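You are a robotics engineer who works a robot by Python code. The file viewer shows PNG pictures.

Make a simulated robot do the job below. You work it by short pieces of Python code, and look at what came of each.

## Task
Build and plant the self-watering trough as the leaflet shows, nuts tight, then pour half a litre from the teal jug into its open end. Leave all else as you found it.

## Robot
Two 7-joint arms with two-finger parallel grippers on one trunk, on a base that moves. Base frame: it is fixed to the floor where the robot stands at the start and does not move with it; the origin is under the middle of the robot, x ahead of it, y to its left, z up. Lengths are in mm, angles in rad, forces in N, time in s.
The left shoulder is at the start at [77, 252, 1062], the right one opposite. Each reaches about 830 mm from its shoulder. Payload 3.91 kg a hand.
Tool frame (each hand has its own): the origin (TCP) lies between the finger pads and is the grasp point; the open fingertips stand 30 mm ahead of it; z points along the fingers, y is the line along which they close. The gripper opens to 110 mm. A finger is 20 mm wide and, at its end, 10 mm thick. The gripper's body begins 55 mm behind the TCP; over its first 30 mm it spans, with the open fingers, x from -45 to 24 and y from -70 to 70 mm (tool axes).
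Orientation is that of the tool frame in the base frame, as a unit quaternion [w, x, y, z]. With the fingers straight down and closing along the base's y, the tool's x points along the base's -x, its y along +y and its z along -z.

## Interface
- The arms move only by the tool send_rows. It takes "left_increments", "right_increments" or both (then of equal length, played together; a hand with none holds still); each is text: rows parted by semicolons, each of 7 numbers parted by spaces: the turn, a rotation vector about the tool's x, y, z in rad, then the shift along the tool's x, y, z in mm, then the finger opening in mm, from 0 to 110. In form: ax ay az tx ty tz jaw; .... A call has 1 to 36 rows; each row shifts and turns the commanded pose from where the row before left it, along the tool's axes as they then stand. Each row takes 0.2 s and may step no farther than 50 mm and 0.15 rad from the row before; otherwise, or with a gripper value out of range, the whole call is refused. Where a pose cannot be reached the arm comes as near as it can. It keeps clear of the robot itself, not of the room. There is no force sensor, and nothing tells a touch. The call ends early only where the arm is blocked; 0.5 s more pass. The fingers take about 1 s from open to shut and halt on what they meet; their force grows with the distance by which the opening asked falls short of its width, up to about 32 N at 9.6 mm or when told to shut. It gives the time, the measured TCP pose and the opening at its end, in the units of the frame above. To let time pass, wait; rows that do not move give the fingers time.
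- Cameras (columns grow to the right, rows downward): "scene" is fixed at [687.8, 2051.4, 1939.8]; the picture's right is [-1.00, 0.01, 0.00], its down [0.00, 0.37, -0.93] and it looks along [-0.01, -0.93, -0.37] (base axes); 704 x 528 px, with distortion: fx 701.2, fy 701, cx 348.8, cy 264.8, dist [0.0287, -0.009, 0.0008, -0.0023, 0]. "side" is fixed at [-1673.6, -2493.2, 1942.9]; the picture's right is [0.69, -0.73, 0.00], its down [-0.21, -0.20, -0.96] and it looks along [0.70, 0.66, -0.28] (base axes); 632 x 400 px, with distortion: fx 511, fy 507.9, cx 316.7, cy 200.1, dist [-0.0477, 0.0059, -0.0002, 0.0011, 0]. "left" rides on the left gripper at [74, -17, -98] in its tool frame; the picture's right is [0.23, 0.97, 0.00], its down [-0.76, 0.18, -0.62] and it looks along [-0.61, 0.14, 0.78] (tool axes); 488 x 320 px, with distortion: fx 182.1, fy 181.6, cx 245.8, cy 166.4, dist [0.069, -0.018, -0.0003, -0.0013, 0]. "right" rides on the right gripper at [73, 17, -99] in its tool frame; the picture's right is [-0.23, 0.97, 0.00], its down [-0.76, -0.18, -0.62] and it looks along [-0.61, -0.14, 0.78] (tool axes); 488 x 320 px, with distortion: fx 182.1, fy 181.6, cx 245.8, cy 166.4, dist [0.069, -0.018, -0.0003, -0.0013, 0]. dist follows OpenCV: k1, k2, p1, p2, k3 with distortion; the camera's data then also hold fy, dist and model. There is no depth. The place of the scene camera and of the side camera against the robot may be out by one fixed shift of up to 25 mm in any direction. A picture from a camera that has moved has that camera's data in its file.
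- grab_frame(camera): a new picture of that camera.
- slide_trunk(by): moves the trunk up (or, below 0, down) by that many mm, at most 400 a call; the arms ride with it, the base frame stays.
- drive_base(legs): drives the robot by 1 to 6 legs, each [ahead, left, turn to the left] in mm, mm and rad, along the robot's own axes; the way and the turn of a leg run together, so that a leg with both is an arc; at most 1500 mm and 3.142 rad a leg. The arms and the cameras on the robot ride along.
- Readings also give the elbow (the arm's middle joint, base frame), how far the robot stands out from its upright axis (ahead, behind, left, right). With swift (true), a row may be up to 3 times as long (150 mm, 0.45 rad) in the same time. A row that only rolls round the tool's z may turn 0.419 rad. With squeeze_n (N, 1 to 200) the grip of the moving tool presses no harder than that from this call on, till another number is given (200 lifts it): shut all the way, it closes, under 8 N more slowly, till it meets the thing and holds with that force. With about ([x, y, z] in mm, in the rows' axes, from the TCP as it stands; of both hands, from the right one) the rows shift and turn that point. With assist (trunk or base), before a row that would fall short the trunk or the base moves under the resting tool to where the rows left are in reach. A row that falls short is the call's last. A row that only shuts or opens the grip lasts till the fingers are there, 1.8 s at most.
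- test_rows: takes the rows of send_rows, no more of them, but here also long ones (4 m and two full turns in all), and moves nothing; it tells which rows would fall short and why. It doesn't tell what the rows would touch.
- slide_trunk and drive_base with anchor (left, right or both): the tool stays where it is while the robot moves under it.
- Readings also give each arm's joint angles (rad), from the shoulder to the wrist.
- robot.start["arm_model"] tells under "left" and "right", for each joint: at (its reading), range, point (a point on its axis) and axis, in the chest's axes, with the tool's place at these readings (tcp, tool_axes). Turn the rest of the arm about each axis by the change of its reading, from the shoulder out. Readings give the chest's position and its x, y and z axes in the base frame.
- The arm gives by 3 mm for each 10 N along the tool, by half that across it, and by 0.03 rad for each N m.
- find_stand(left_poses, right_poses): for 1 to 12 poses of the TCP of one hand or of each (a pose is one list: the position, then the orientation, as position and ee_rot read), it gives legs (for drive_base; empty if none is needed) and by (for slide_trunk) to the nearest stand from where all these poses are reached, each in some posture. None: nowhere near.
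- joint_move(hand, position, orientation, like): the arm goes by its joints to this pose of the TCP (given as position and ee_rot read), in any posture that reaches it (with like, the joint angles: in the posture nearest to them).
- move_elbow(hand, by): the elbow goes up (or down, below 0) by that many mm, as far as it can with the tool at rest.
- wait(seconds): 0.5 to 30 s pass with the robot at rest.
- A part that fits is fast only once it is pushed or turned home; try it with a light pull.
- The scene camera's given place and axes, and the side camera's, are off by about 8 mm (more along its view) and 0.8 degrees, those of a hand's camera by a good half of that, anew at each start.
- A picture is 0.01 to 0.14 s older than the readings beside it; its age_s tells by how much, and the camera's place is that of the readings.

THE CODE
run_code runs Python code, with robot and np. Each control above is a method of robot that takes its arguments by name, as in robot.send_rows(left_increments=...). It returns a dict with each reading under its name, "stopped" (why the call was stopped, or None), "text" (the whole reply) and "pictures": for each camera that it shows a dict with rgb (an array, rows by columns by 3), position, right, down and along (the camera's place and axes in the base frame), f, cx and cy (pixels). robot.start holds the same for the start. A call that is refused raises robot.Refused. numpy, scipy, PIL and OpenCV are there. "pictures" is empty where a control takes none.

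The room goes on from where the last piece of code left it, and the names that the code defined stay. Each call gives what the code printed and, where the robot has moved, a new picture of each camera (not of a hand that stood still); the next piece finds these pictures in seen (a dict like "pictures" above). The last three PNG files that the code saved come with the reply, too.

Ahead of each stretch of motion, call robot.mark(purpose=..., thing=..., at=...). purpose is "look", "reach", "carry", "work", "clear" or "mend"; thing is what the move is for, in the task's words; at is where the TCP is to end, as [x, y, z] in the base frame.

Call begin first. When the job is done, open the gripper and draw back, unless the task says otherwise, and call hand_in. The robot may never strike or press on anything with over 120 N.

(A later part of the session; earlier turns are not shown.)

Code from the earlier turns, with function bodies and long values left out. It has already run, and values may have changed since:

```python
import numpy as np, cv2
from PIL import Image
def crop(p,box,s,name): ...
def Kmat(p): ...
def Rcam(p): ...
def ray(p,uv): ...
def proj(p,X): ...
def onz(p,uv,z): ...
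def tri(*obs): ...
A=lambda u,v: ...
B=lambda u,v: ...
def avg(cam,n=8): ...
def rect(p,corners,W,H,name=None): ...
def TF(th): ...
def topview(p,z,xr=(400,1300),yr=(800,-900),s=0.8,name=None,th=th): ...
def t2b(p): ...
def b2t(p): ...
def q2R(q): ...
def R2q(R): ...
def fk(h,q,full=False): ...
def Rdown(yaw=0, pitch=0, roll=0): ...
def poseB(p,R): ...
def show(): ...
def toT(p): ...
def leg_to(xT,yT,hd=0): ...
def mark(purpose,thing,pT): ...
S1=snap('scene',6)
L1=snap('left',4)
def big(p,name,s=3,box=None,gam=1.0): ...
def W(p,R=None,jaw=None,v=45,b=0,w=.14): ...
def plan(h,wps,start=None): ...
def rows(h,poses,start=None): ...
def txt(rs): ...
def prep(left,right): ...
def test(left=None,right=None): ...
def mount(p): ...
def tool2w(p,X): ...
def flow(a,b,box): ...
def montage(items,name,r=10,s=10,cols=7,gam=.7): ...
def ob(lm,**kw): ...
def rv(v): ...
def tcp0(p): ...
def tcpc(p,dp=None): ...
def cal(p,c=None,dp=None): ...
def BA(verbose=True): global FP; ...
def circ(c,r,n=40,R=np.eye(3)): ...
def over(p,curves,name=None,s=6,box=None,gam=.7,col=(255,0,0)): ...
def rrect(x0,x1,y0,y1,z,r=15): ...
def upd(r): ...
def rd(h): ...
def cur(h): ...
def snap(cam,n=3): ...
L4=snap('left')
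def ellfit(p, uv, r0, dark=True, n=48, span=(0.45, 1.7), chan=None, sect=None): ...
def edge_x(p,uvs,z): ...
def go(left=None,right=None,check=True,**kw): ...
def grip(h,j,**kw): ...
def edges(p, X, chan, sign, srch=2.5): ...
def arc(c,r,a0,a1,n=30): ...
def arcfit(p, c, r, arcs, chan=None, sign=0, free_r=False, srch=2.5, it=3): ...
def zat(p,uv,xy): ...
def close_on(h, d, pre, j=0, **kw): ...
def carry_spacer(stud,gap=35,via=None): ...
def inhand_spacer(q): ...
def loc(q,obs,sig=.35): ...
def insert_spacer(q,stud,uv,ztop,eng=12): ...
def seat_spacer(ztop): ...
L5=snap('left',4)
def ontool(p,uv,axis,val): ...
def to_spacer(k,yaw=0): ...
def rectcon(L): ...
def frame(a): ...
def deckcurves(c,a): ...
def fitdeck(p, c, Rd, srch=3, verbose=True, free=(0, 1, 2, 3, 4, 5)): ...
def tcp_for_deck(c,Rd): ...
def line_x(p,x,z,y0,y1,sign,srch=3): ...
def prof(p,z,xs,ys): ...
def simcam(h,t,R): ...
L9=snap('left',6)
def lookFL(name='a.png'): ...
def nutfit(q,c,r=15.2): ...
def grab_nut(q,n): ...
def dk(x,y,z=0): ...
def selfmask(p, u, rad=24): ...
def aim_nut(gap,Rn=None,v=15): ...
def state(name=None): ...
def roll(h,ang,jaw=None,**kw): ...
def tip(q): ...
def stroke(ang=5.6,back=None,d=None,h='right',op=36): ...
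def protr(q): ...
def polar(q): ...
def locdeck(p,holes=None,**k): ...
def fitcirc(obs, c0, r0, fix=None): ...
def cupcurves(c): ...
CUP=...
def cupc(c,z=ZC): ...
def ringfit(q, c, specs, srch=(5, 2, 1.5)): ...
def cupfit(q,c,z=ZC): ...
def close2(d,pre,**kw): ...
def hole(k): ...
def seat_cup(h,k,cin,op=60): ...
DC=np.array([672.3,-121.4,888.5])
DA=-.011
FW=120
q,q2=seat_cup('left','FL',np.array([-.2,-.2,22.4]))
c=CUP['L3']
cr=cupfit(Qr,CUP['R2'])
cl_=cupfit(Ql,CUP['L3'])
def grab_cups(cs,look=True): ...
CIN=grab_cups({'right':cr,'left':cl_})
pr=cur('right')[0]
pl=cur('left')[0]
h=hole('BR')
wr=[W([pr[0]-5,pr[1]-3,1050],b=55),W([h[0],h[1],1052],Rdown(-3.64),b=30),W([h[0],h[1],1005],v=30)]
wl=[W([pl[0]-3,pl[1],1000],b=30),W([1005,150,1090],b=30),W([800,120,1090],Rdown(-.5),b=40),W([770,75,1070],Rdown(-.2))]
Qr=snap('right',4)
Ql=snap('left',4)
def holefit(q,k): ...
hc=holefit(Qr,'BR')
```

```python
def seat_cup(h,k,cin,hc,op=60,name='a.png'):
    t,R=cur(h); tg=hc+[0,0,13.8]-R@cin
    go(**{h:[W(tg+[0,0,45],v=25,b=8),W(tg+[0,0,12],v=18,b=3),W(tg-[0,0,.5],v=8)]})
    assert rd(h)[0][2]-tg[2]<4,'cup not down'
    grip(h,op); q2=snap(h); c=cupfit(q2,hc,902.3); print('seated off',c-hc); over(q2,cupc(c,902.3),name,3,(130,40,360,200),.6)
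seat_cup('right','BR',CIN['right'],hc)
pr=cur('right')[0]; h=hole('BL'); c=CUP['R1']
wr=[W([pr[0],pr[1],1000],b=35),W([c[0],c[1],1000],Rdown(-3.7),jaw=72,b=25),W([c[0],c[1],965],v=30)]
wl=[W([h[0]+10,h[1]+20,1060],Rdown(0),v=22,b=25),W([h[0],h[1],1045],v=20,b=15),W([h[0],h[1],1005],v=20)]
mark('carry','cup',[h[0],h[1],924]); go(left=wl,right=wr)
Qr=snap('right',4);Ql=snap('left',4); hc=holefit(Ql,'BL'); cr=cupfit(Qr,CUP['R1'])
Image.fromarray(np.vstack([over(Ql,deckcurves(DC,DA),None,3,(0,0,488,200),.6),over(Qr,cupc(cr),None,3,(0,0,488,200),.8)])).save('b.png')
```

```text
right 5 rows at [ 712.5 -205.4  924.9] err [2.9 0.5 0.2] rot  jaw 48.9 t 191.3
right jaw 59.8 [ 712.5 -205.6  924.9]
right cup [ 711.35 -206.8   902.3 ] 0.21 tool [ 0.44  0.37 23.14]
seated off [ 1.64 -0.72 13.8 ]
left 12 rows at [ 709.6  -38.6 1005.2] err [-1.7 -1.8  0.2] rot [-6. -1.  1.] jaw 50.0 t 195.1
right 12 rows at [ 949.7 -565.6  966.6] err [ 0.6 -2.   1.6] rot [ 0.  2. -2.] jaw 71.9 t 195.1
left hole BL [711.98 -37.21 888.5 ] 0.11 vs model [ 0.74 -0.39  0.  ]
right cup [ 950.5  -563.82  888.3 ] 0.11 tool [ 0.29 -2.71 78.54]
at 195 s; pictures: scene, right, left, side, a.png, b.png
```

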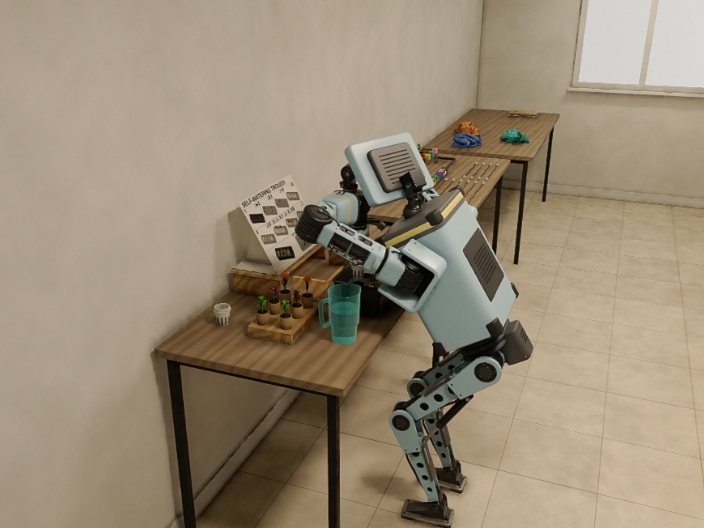

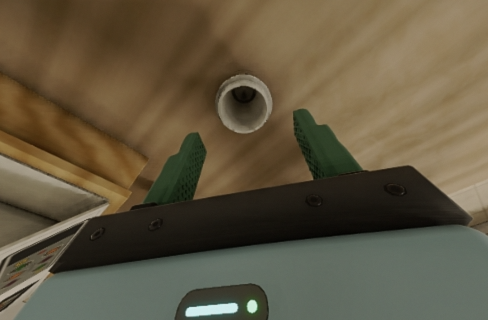

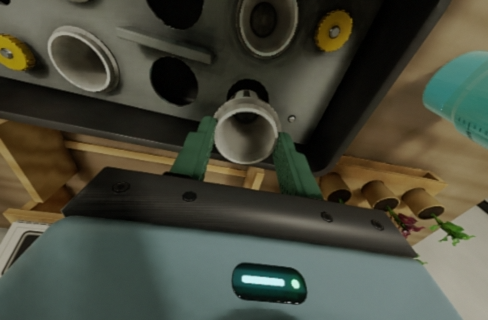

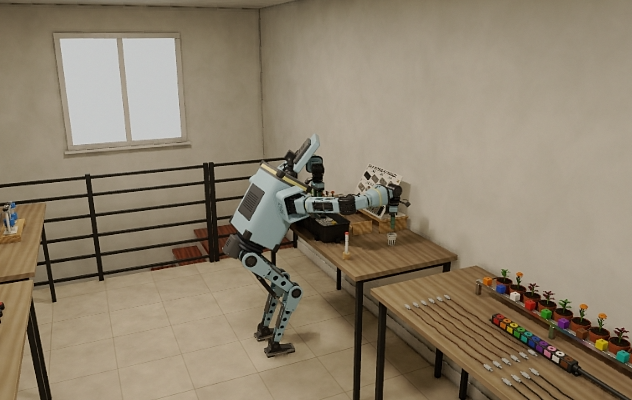

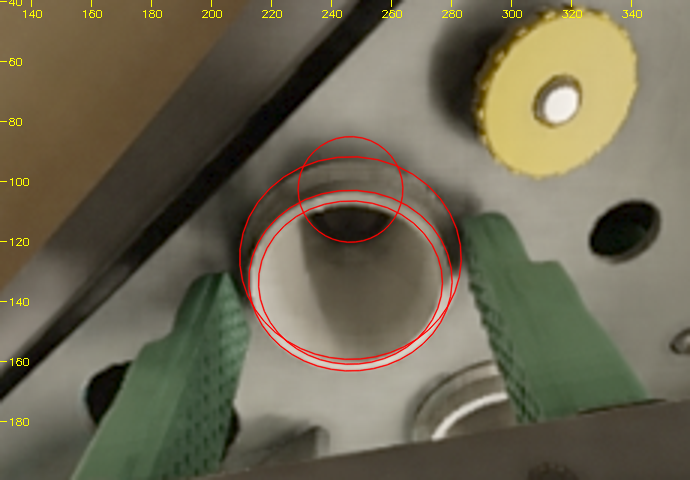

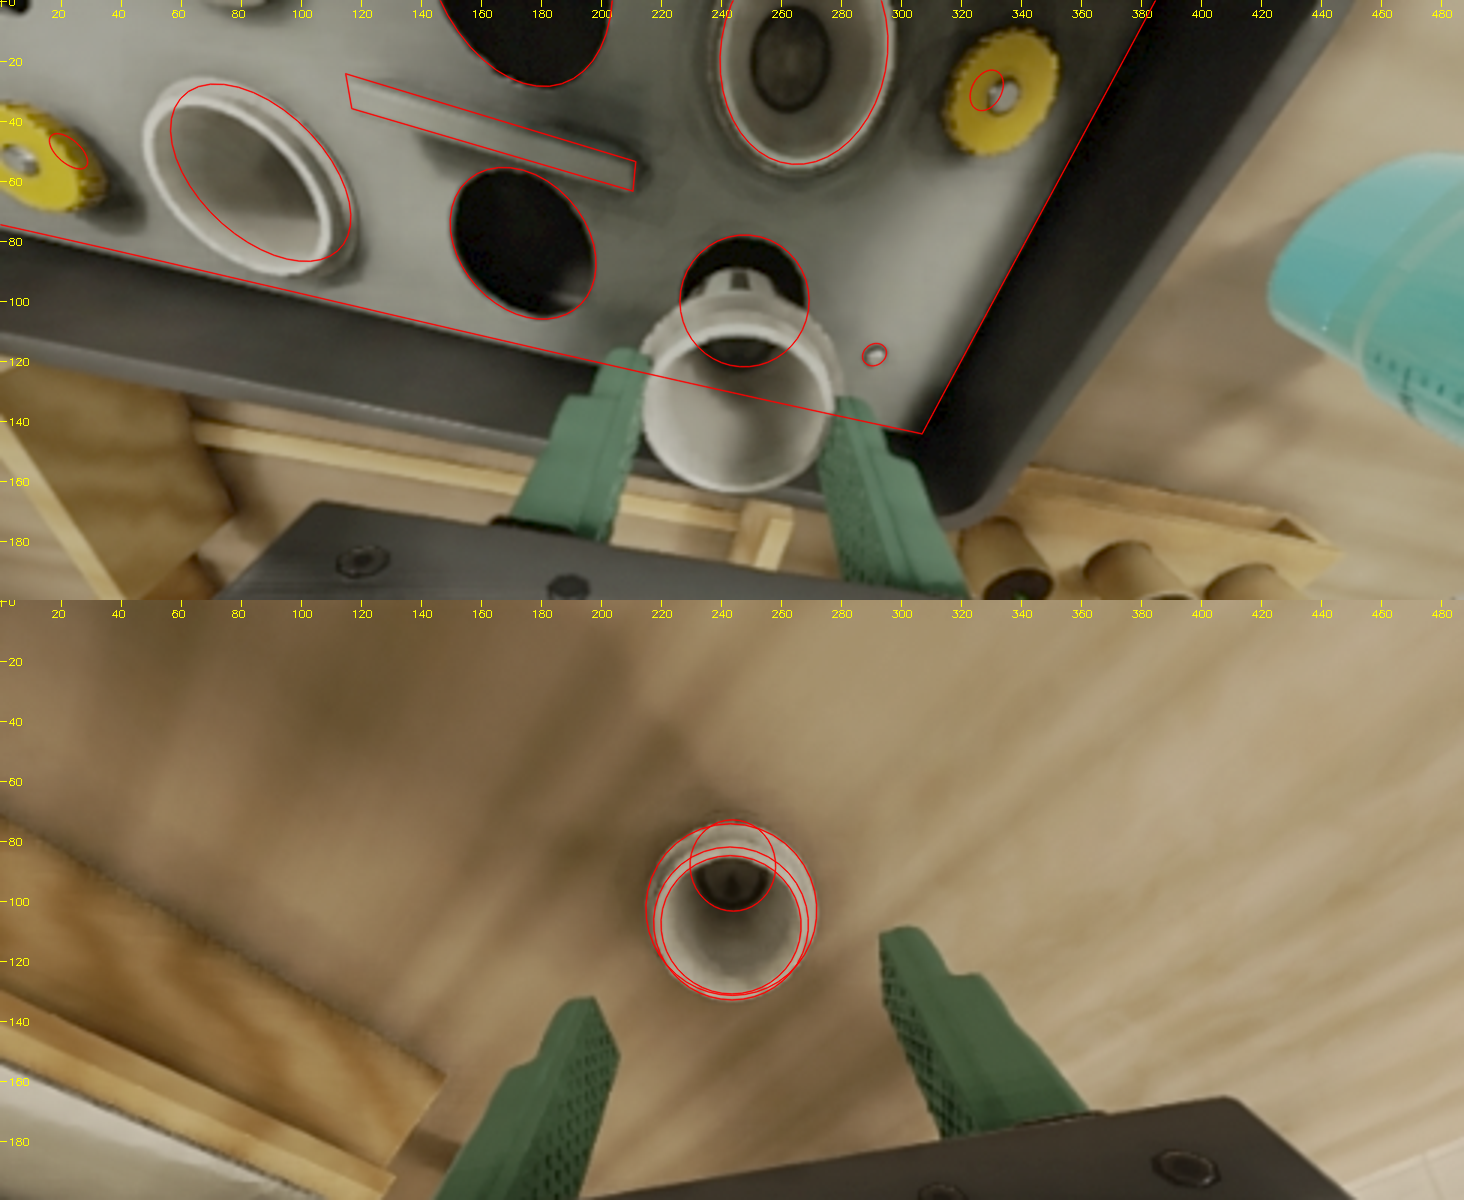

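```python
seat_cup('left','BL',CIN['left'],hc)
pl=cur('left')[0]; c=[1072.5,310.5]
mark('reach','cup',[c[0],c[1],910])
go(left=[W([pl[0],pl[1],1035],b=50),W([980,270,1035],Rdown(.1),jaw=72,b=40),W([c[0]-3,c[1],965],v=35)])
Ql=snap('left',4); cl_=cupfit(Ql,c); over(Ql,cupc(cl_),'b.png',3,(0,0,488,200),.8)
```

```text
left 5 rows at [712.4 -35.1 924.8] err [-0.4  1.6  0.1] rot  jaw 50.0 t 196.5
left jaw 59.8 [712.5 -35.2 924.6]
left cup [711.17 -36.41 902.3 ] 0.11 tool [ 1.26 -0.43 22.39]
seated off [-0.81  0.81 13.8 ]
left 15 rows at [1069.3  308.3  962.3] err [-0.2 -2.2 -2.7] rot [-4.  7. -6.] jaw 72.8 t 200.6
left cup [1073.42  307.25  888.3 ] 0.13 tool [-3.34 -1.18 74.07]
at 201 s; pictures: scene, left, side, a.png, b.png
```

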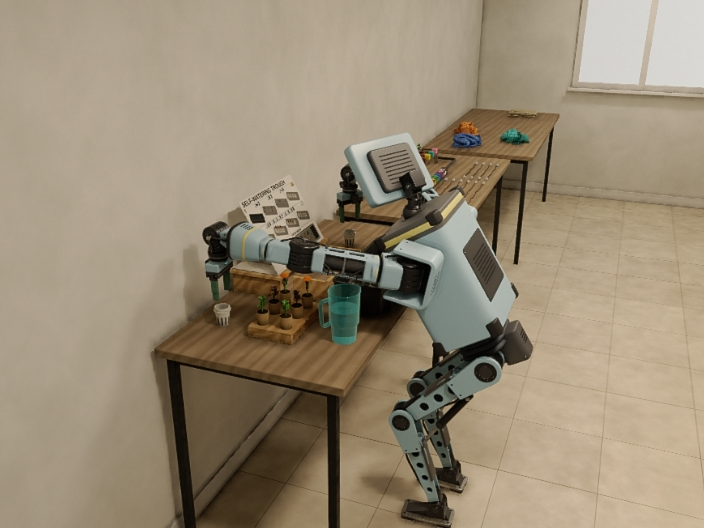

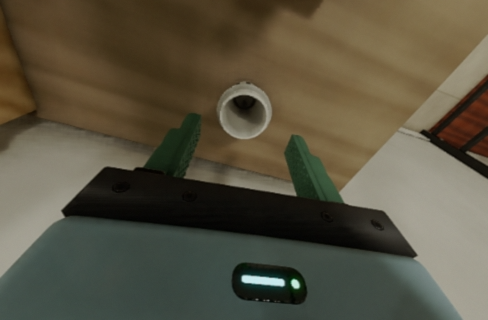

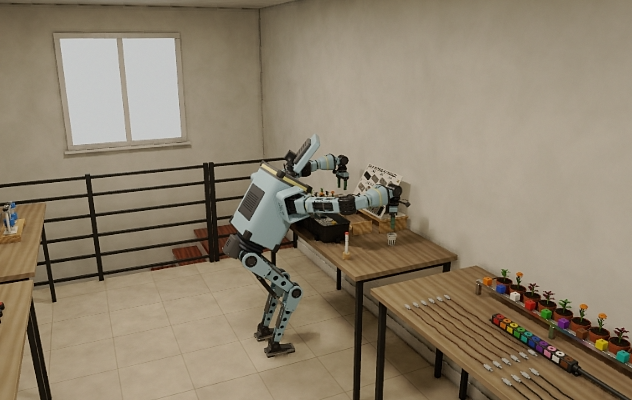

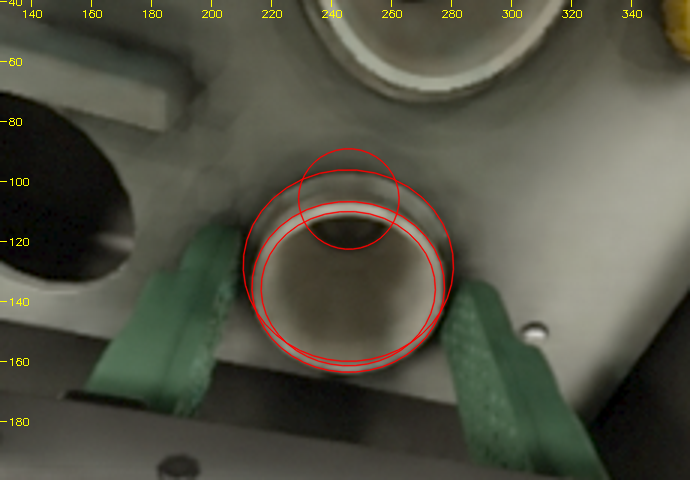

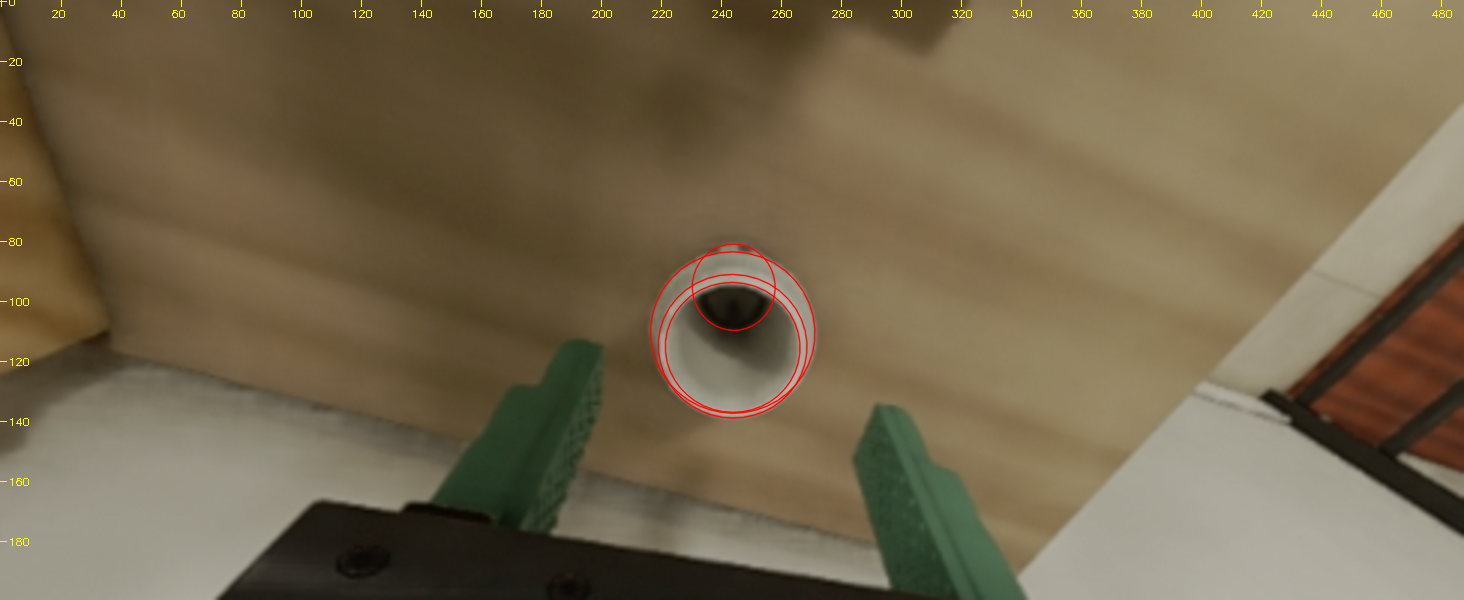

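```python
show()
S8=snap('scene',6)
Image.fromarray(np.hstack([big(S1,None,11,(312,272,372,352),.8),big(S8,None,11,(312,262,372,342),.8)])).save('a.png')
Image.fromarray(np.hstack([big(L4,None,6,(265,0,385,125),.8),big(L5,None,6,(105,0,255,125),.8)])).save('b.png')
Image.fromarray(np.hstack([big(L1,None,6,(358,55,488,205),.8),big(L9,None,5.0,(318,30,488,210),.8)])).save('c.png')
```

```text
left [1070.4  308.4  962.4] z [-0.01 -0.   -1.  ] y [-0.1   0.99 -0.  ] jaw 72.8 q [2.316, 0.407, -1.756, 0.496, 1.754, -1.672, 0.18] elb [ 762.  305. 1116.]
right [ 949.5 -564.7  966.3] z [-0.  0. -1.] y [-0.53 -0.85  0.  ] jaw 71.9 q [2.358, 1.026, -1.651, 1.15, -1.511, 1.726, 0.681] elb [ 644. -570. 1108.]
base [375.9 -46.4   0. ] -0.001 chest [ 436.  -50. 1076.] t 200.6
at 201 s; pictures: a.png, b.png, c.png
```

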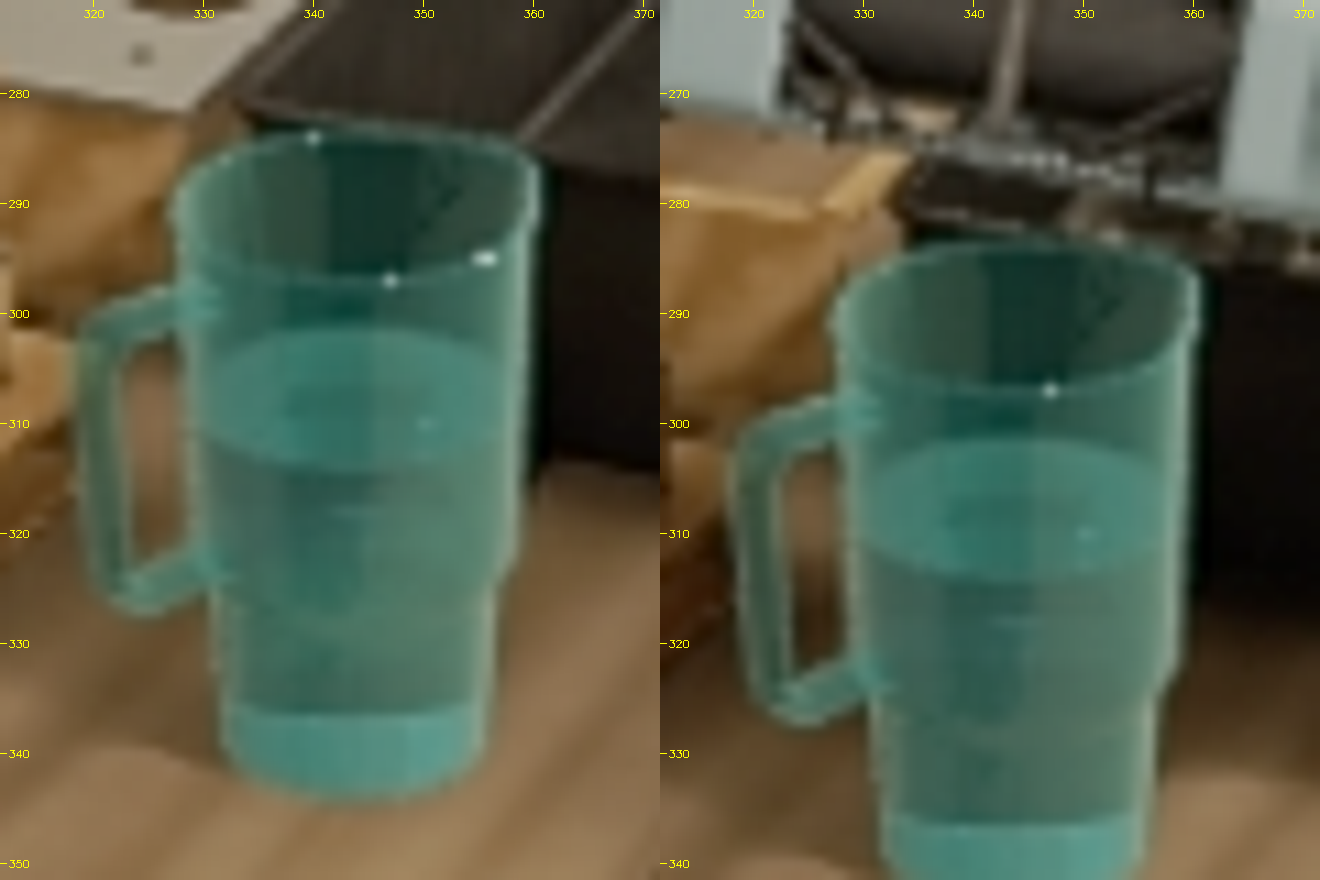

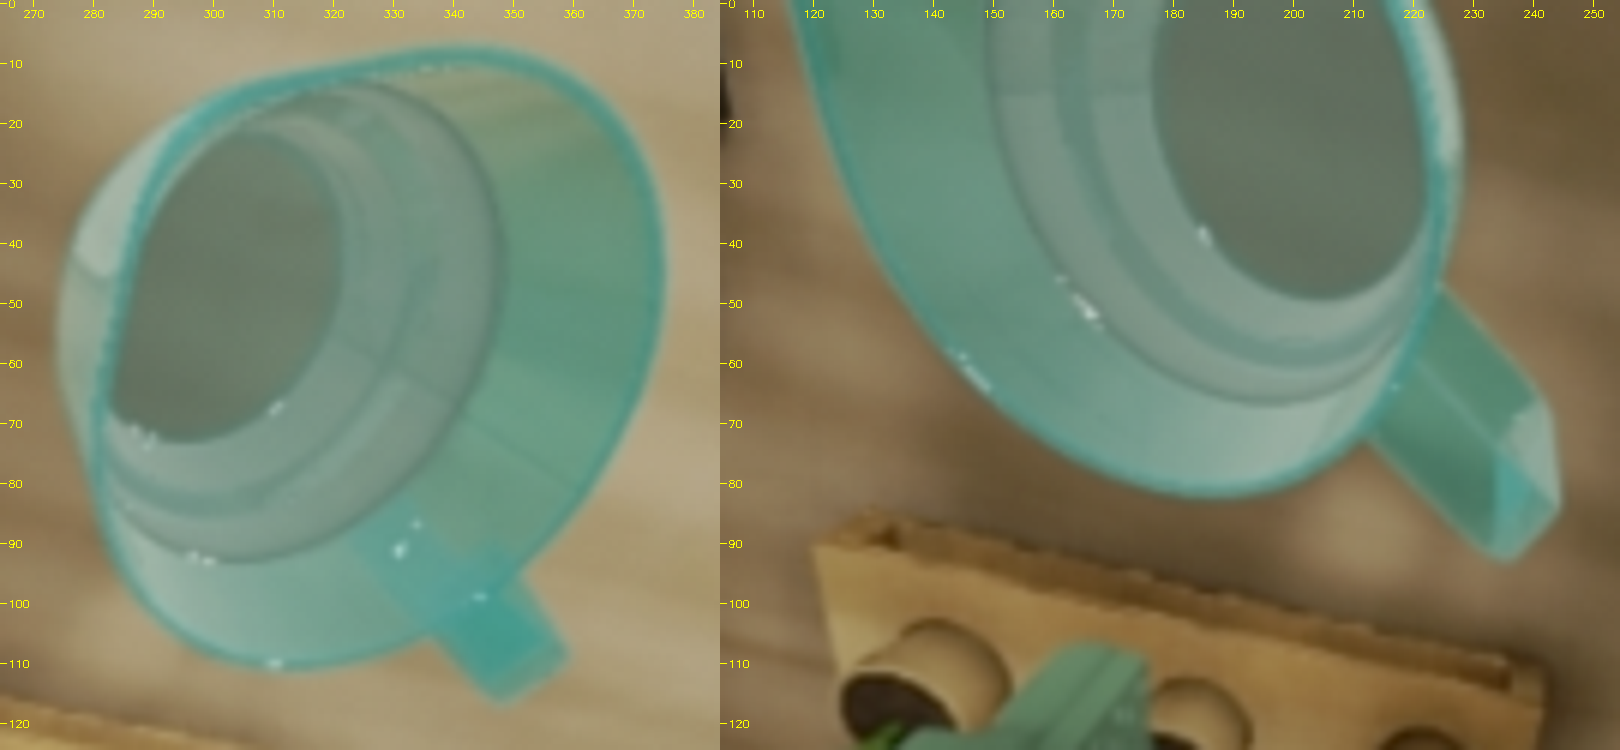

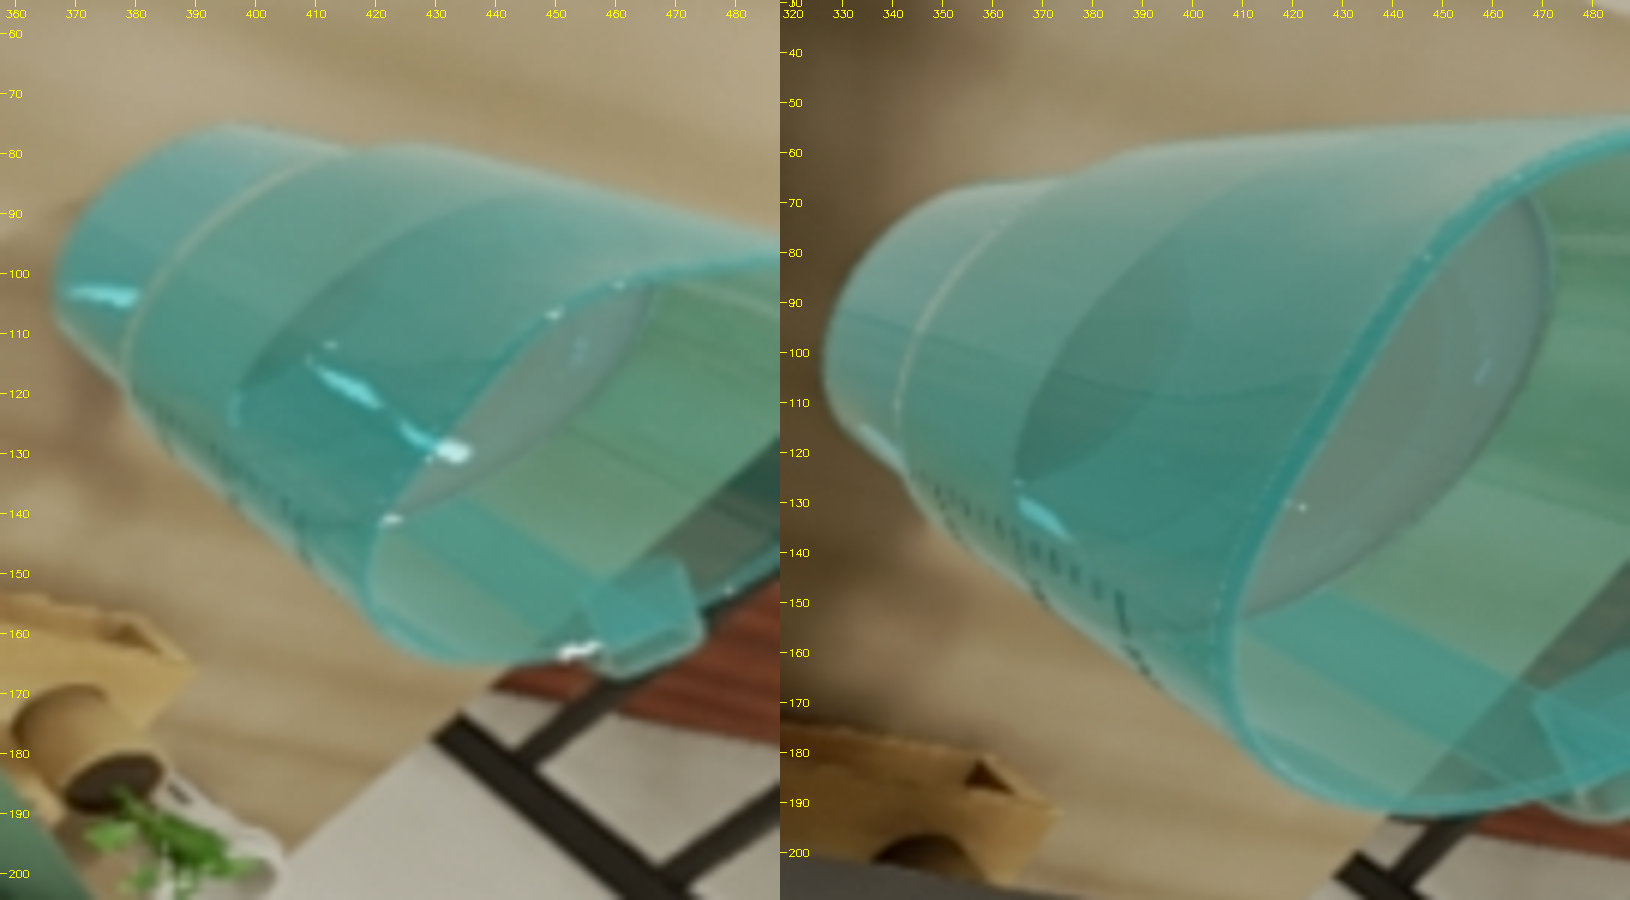

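```python
rim=fitcirc([(L4,[(375.3,42),(368,20),(371,68),(358,89),(325,109),(310,111.5),(293,105),(282,88)]),(L5,[(116.5,0),(126,32),(143,60),(165,77),(187,82.5),(205,77.5)]),(S1,[(327.3,290),(344,297.5),(335,296),(355,295.5)]),(L9,[(407,165),(418,185),(445,192.5)]),(L1,[(418.5,152),(427,163),(440,165)])],[650,255,1005],54);print('rim',rim)
wat=fitcirc([(L4,[(348.5,42),(343,23),(340,71),(322,88),(303,93.3),(288,88),(328,13.5)]),(L5,[(149,10),(155,36),(172,58),(196,67),(212,61)]),(S1,[(344,301.3),(344,314.3),(330,307.5),(357.5,307.5)]),(L9,[(472,85),(460,120),(435,143),(364.5,120),(380,90),(410,68)]),(L1,[(466,103),(450,125),(397,120),(410,101),(430,88)])],[650,255,950],48);print('water',wat)
foot=fitcirc([(L1,[(366,103),(372,88),(393,75),(381,80)]),(L9,[(326,103),(333,82),(353,66.5)]),(S1,[(343.5,344),(331.7,338),(355.7,338)])],[650,255,820],40);print('foot',foot)
inner=fitcirc([(L4,[(321.7,43),(315,26),(311,67),(295,73.3),(284,68),(304,21.5)]),(L5,[(176.5,12),(185,38),(205,49.5),(221,38)])],[*rim[0][:2],824],38,{0:rim[0][0],1:rim[0][1]});print('inner floor',inner)
for y in(250,275): print(y,[ (lambda o,d:(o+d*(y-o[1])/d[1]).round())(*ray(cal(S8),uv)) for uv in[(335,275.5),(345,277),(355,279),(364,280.5)]])
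```

```text
rim (array([644.2, 254. , 998.3,  53. ]), np.float64(0.4))
water (array([644.3, 254.3, 935.5,  49. ]), np.float64(0.63))
foot (array([643.9, 253.8, 821.7,  40.6]), np.float64(0.23))
inner floor (array([644.2, 254. , 854.3,  37.6]), np.float64(0.22))
250 [array([ 676.,  250., 1043.]), array([ 641.,  250., 1043.]), array([ 606.,  250., 1041.]), array([ 576.,  250., 1041.])]
275 [array([ 665.,  275., 1054.]), array([ 631.,  275., 1054.]), array([ 597.,  275., 1053.]), array([ 567.,  275., 1053.])]
at 201 s; pictures: none, as the robot has not moved
```

```python
Qr=snap('right'); cr=cupfit(Qr,cr); Ql=snap('left'); cl_=cupfit(Ql,cl_)
CIN=grab_cups({'right':cr,'left':cl_})
```

```text
right cup [ 950.32 -562.69  888.3 ] 0.11 tool [ 0.45 -2.17 77.96]
left cup [1073.41  307.26  888.3 ] 0.16 tool [-3.33 -1.16 74.07]
left 3 rows at [1075.3  307.8  912.3] err [1.9 0.5 0.8] rot  jaw 72.8 t 201.8
right 3 rows at [ 952.1 -563.5  911.7] err [ 1.8 -0.8  0.2] rot  jaw 71.9 t 201.8
right cup [ 951.93 -563.5   888.3 ] 0.1 tool [ 0.83 -0.54 23.42]
left cup [1074.35  307.13  888.3 ] 0.07 tool [ 0.78 -0.13 24.4 ]
right jaw 49.1 [ 950.8 -563.   911.1]
left jaw 50.3 [1073.3  308.6  908.6]
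right cup [ 950.2  -563.85  888.3 ] 0.14 tool [ 0.04  0.23 21.93]
left cup [1073.28  307.47  888.3 ] 0.22 tool [-0.24 -0.48 20.64]
at 203 s; pictures: scene, right, left, side, a.png
```

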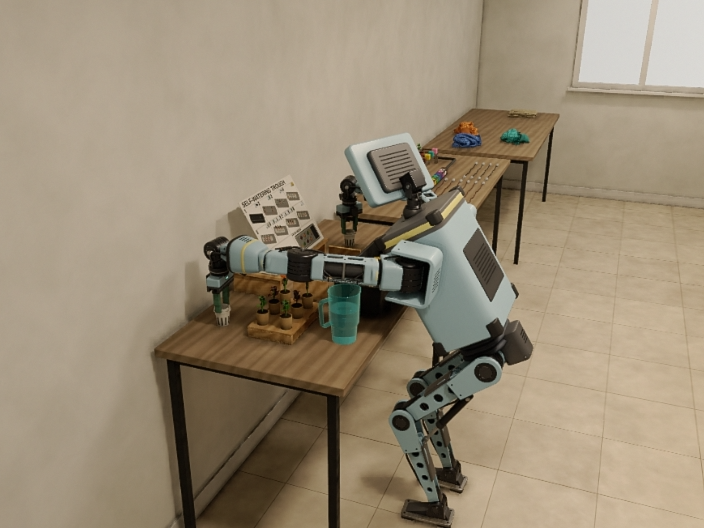

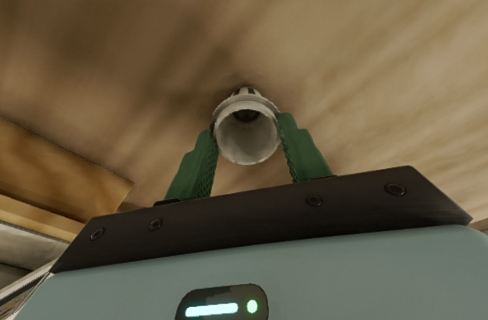

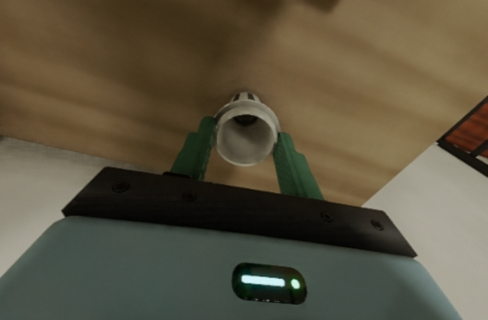

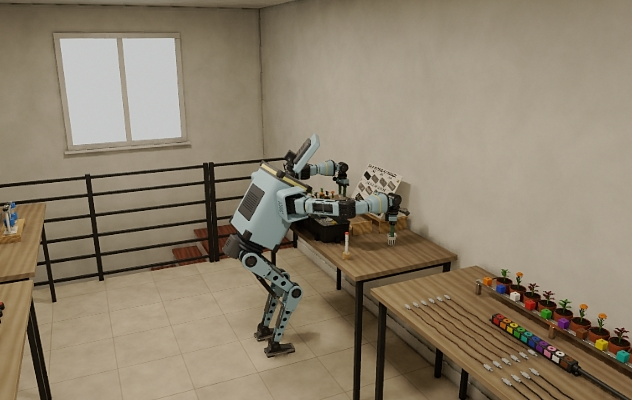

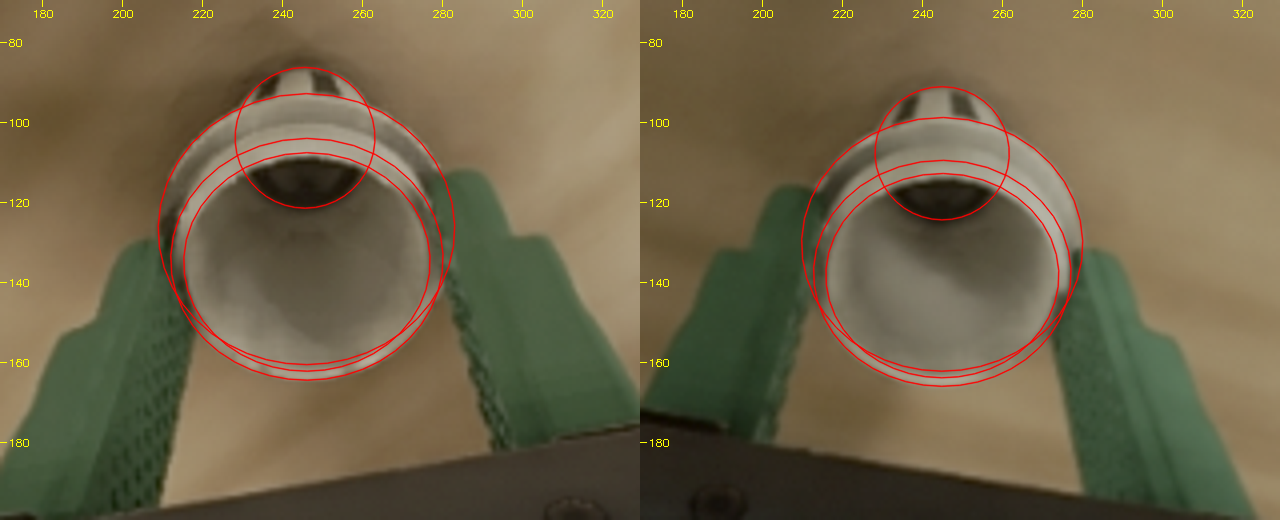

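```python
pr=cur('right')[0];pl=cur('left')[0]; h=hole('FM'); sh=np.array([-90,-64,0])
wr=[W([pr[0]-5,pr[1],1050],b=55),W([h[0]+90,h[1]+64,1048],Rdown(-np.pi))]
wl=[W([pl[0]-8,pl[1],985],b=25),W([1000,300,1085],b=30),W([860,200,1090],Rdown(0))]
mark('carry','cup',[h[0],h[1],924]); go(left=wl,right=wr)
upd(robot.drive_base(legs=[[-90,-64,0]]))
go(right=[W([h[0],h[1],1005],Rdown(-np.pi),v=30)]);show()
Qr=snap('right',4); hc=holefit(Qr,'FM')
over(Qr,deckcurves(DC,DA),'b.png',3,(0,0,488,200),.6)
```

```text
left 15 rows at [ 859.7  200.3 1089.8] err [-0.3  0.3 -0.2] rot [-0.  2.  5.] jaw 50.1 t 206.9
right 15 rows at [ 728.   -52.  1050.8] err [3.7 5.  2.8] rot [ 4.  1. -9.] jaw 49.1 t 206.9
right 2 rows at [ 633.3 -120.2 1003.1] err [-1.   0.8 -1.9] rot [4. 3. 1.] jaw 49.1 t 209.3
left [ 769.6  137.7 1090.4] z [-0.  0. -1.] y [-0.01  1.    0.  ] jaw 50.1 q [2.66, 0.815, -1.618, 1.721, 1.988, -1.847, 0.958] elb [ 577.  362. 1186.]
right [ 633.3 -120.2 1003.1] z [-0.  0. -1.] y [ 0. -1. -0.] jaw 49.1 q [2.496, 0.276, -1.487, 2.033, -1.175, 1.573, 1.772] elb [ 666. -426. 1182.]
base [ 288.3 -113.9    0. ] -0.003 chest [ 346. -113. 1073.] t 209.3
right hole FM [ 634.63 -119.86  888.5 ] 0.1 vs model [0.33 1.12 0.  ]
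at 209 s; pictures: scene, right, left, side, b.png
```

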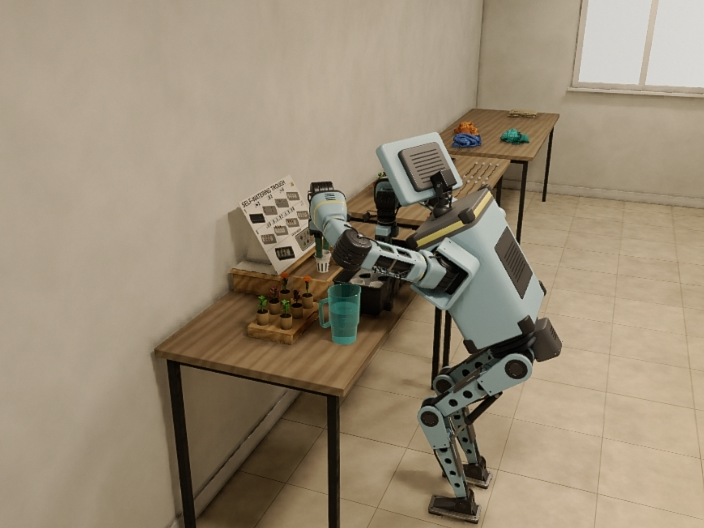

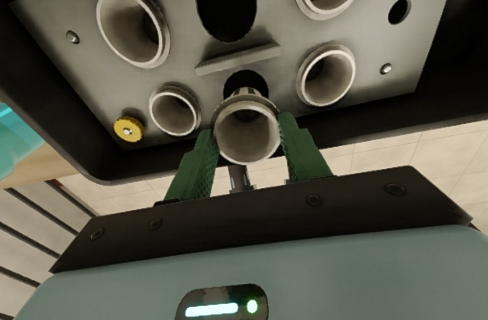

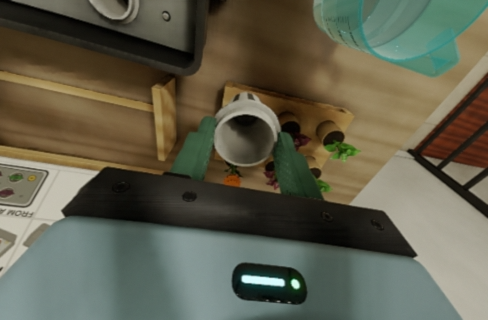

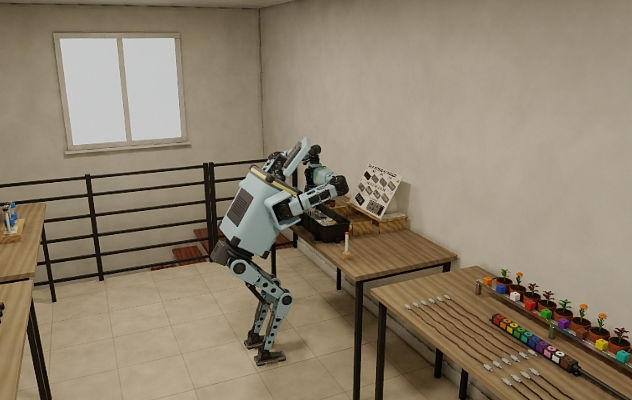

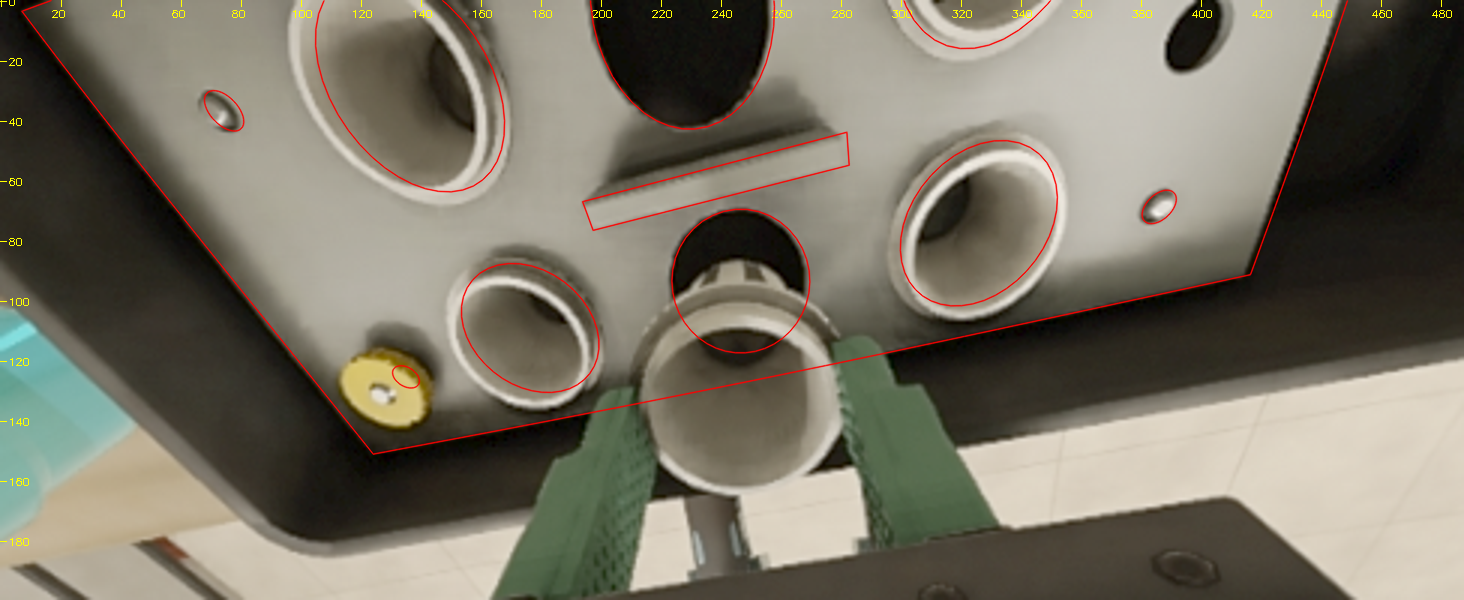

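```python
seat_cup('right','FM',CIN['right'],hc)
pr=cur('right')[0]; h=hole('BM')
wr=[W([pr[0],pr[1],1010],b=40),W([630,-420,1040],b=60),W([615,-635,1065],Rdown(-3.3),jaw=44)]
wl=[W([750,60,1085],v=20,b=30),W([h[0],h[1],1048],v=30,b=25),W([h[0],h[1],1005],v=22)]
mark('carry','cup',[h[0],h[1],924]); go(left=wl,right=wr)
Qr=snap('right',4);Ql=snap('left',4); hc=holefit(Ql,'BM'); RG=Qr
Image.fromarray(np.vstack([over(Ql,deckcurves(DC,DA),None,3,(0,0,488,200),.6),big(Qr,None,3,(0,0,488,200),.8)])).save('b.png')
```

```text
right 5 rows at [ 635.3 -121.6  923.5] err [ 0.6 -1.9 -0.2] rot  jaw 49.1 t 210.7
right jaw 60.4 [ 635.4 -121.9  924. ]
right cup [ 635.16 -122.1   902.3 ] 0.29 tool [ 0.18  0.58 21.89]
seated off [ 0.53 -2.24 13.8 ]
Traceback (most recent call last):
  File "code91", line 6, in <module>
    mark('carry','cup',[h[0],h[1],924]); go(left=wl,right=wr)
                                         ~~^^^^^^^^^^^^^^^^^^
  File "code18", line 6, in go
    if 'every row is in reach' not in t['text']: raise Exception('not moved: '+t['text'])
                                                 ^^^^^^^^^^^^^^^^^^^^^^^^^^^^^^^^^^^^^^^^
Exception: not moved: right hand would fall short: row 12, 13, 14 (row 12: joint 1, 6 at its end (1 is at the shoulder); short by 26.0 mm and 0.017 rad; another posture of the arm reaches the last pose; with assist the robot looks for a place from which the rows are in reach)
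at 211 s; pictures: scene, right, side, a.png
```

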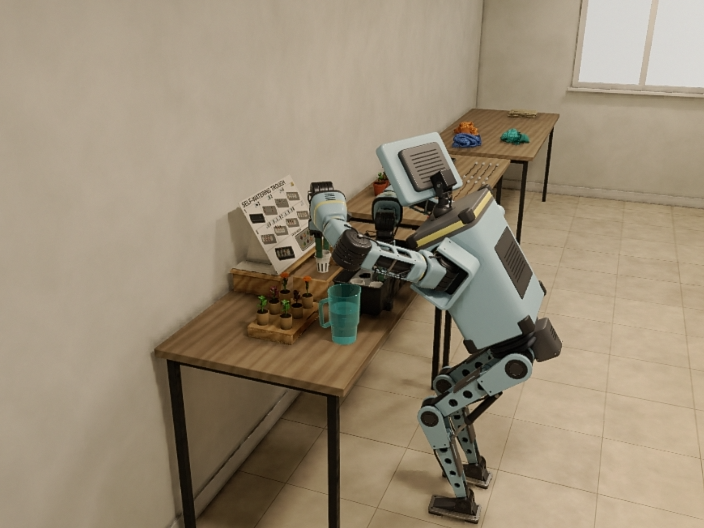

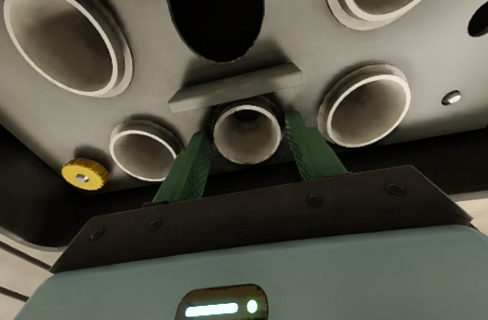

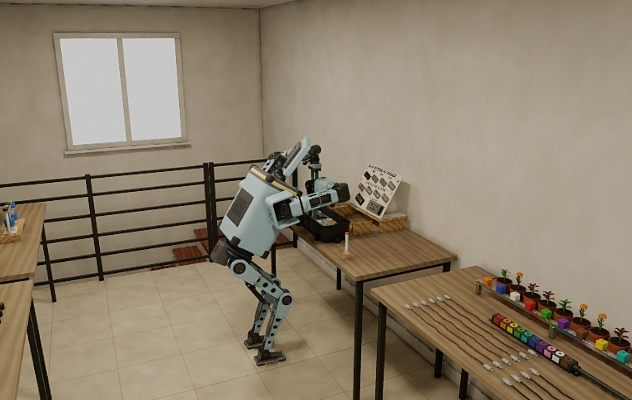

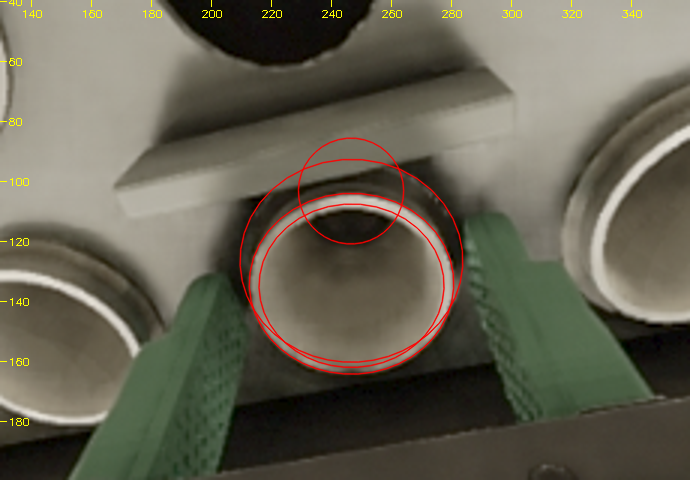

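```python
wr=[W([pr[0],pr[1],1005],b=40),W([660,-400,1010],b=60),W([660,-590,1020],Rdown(-2.6),jaw=44)]
go(left=wl,right=wr)
Qr=snap('right',4);Ql=snap('left',4); hc=holefit(Ql,'BM'); RG=Qr
Image.fromarray(np.vstack([over(Ql,deckcurves(DC,DA),None,3,(0,0,488,200),.6),big(Qr,None,3,(0,0,488,200),.8)])).save('b.png')
```

```text
left 13 rows at [ 711.1 -121.5 1004.6] err [ 0.8  0.3 -0.4] rot  jaw 50.1 t 215.1
right 13 rows at [ 661.5 -585.7 1023.6] err [1.5 4.3 3.6] rot [-4. -6. -4.] jaw 44.4 t 215.1
left hole BM [ 710.73 -122.28  888.5 ] 0.12 vs model [ 0.43 -0.47  0.  ]
at 215 s; pictures: scene, right, left, side, b.png
```

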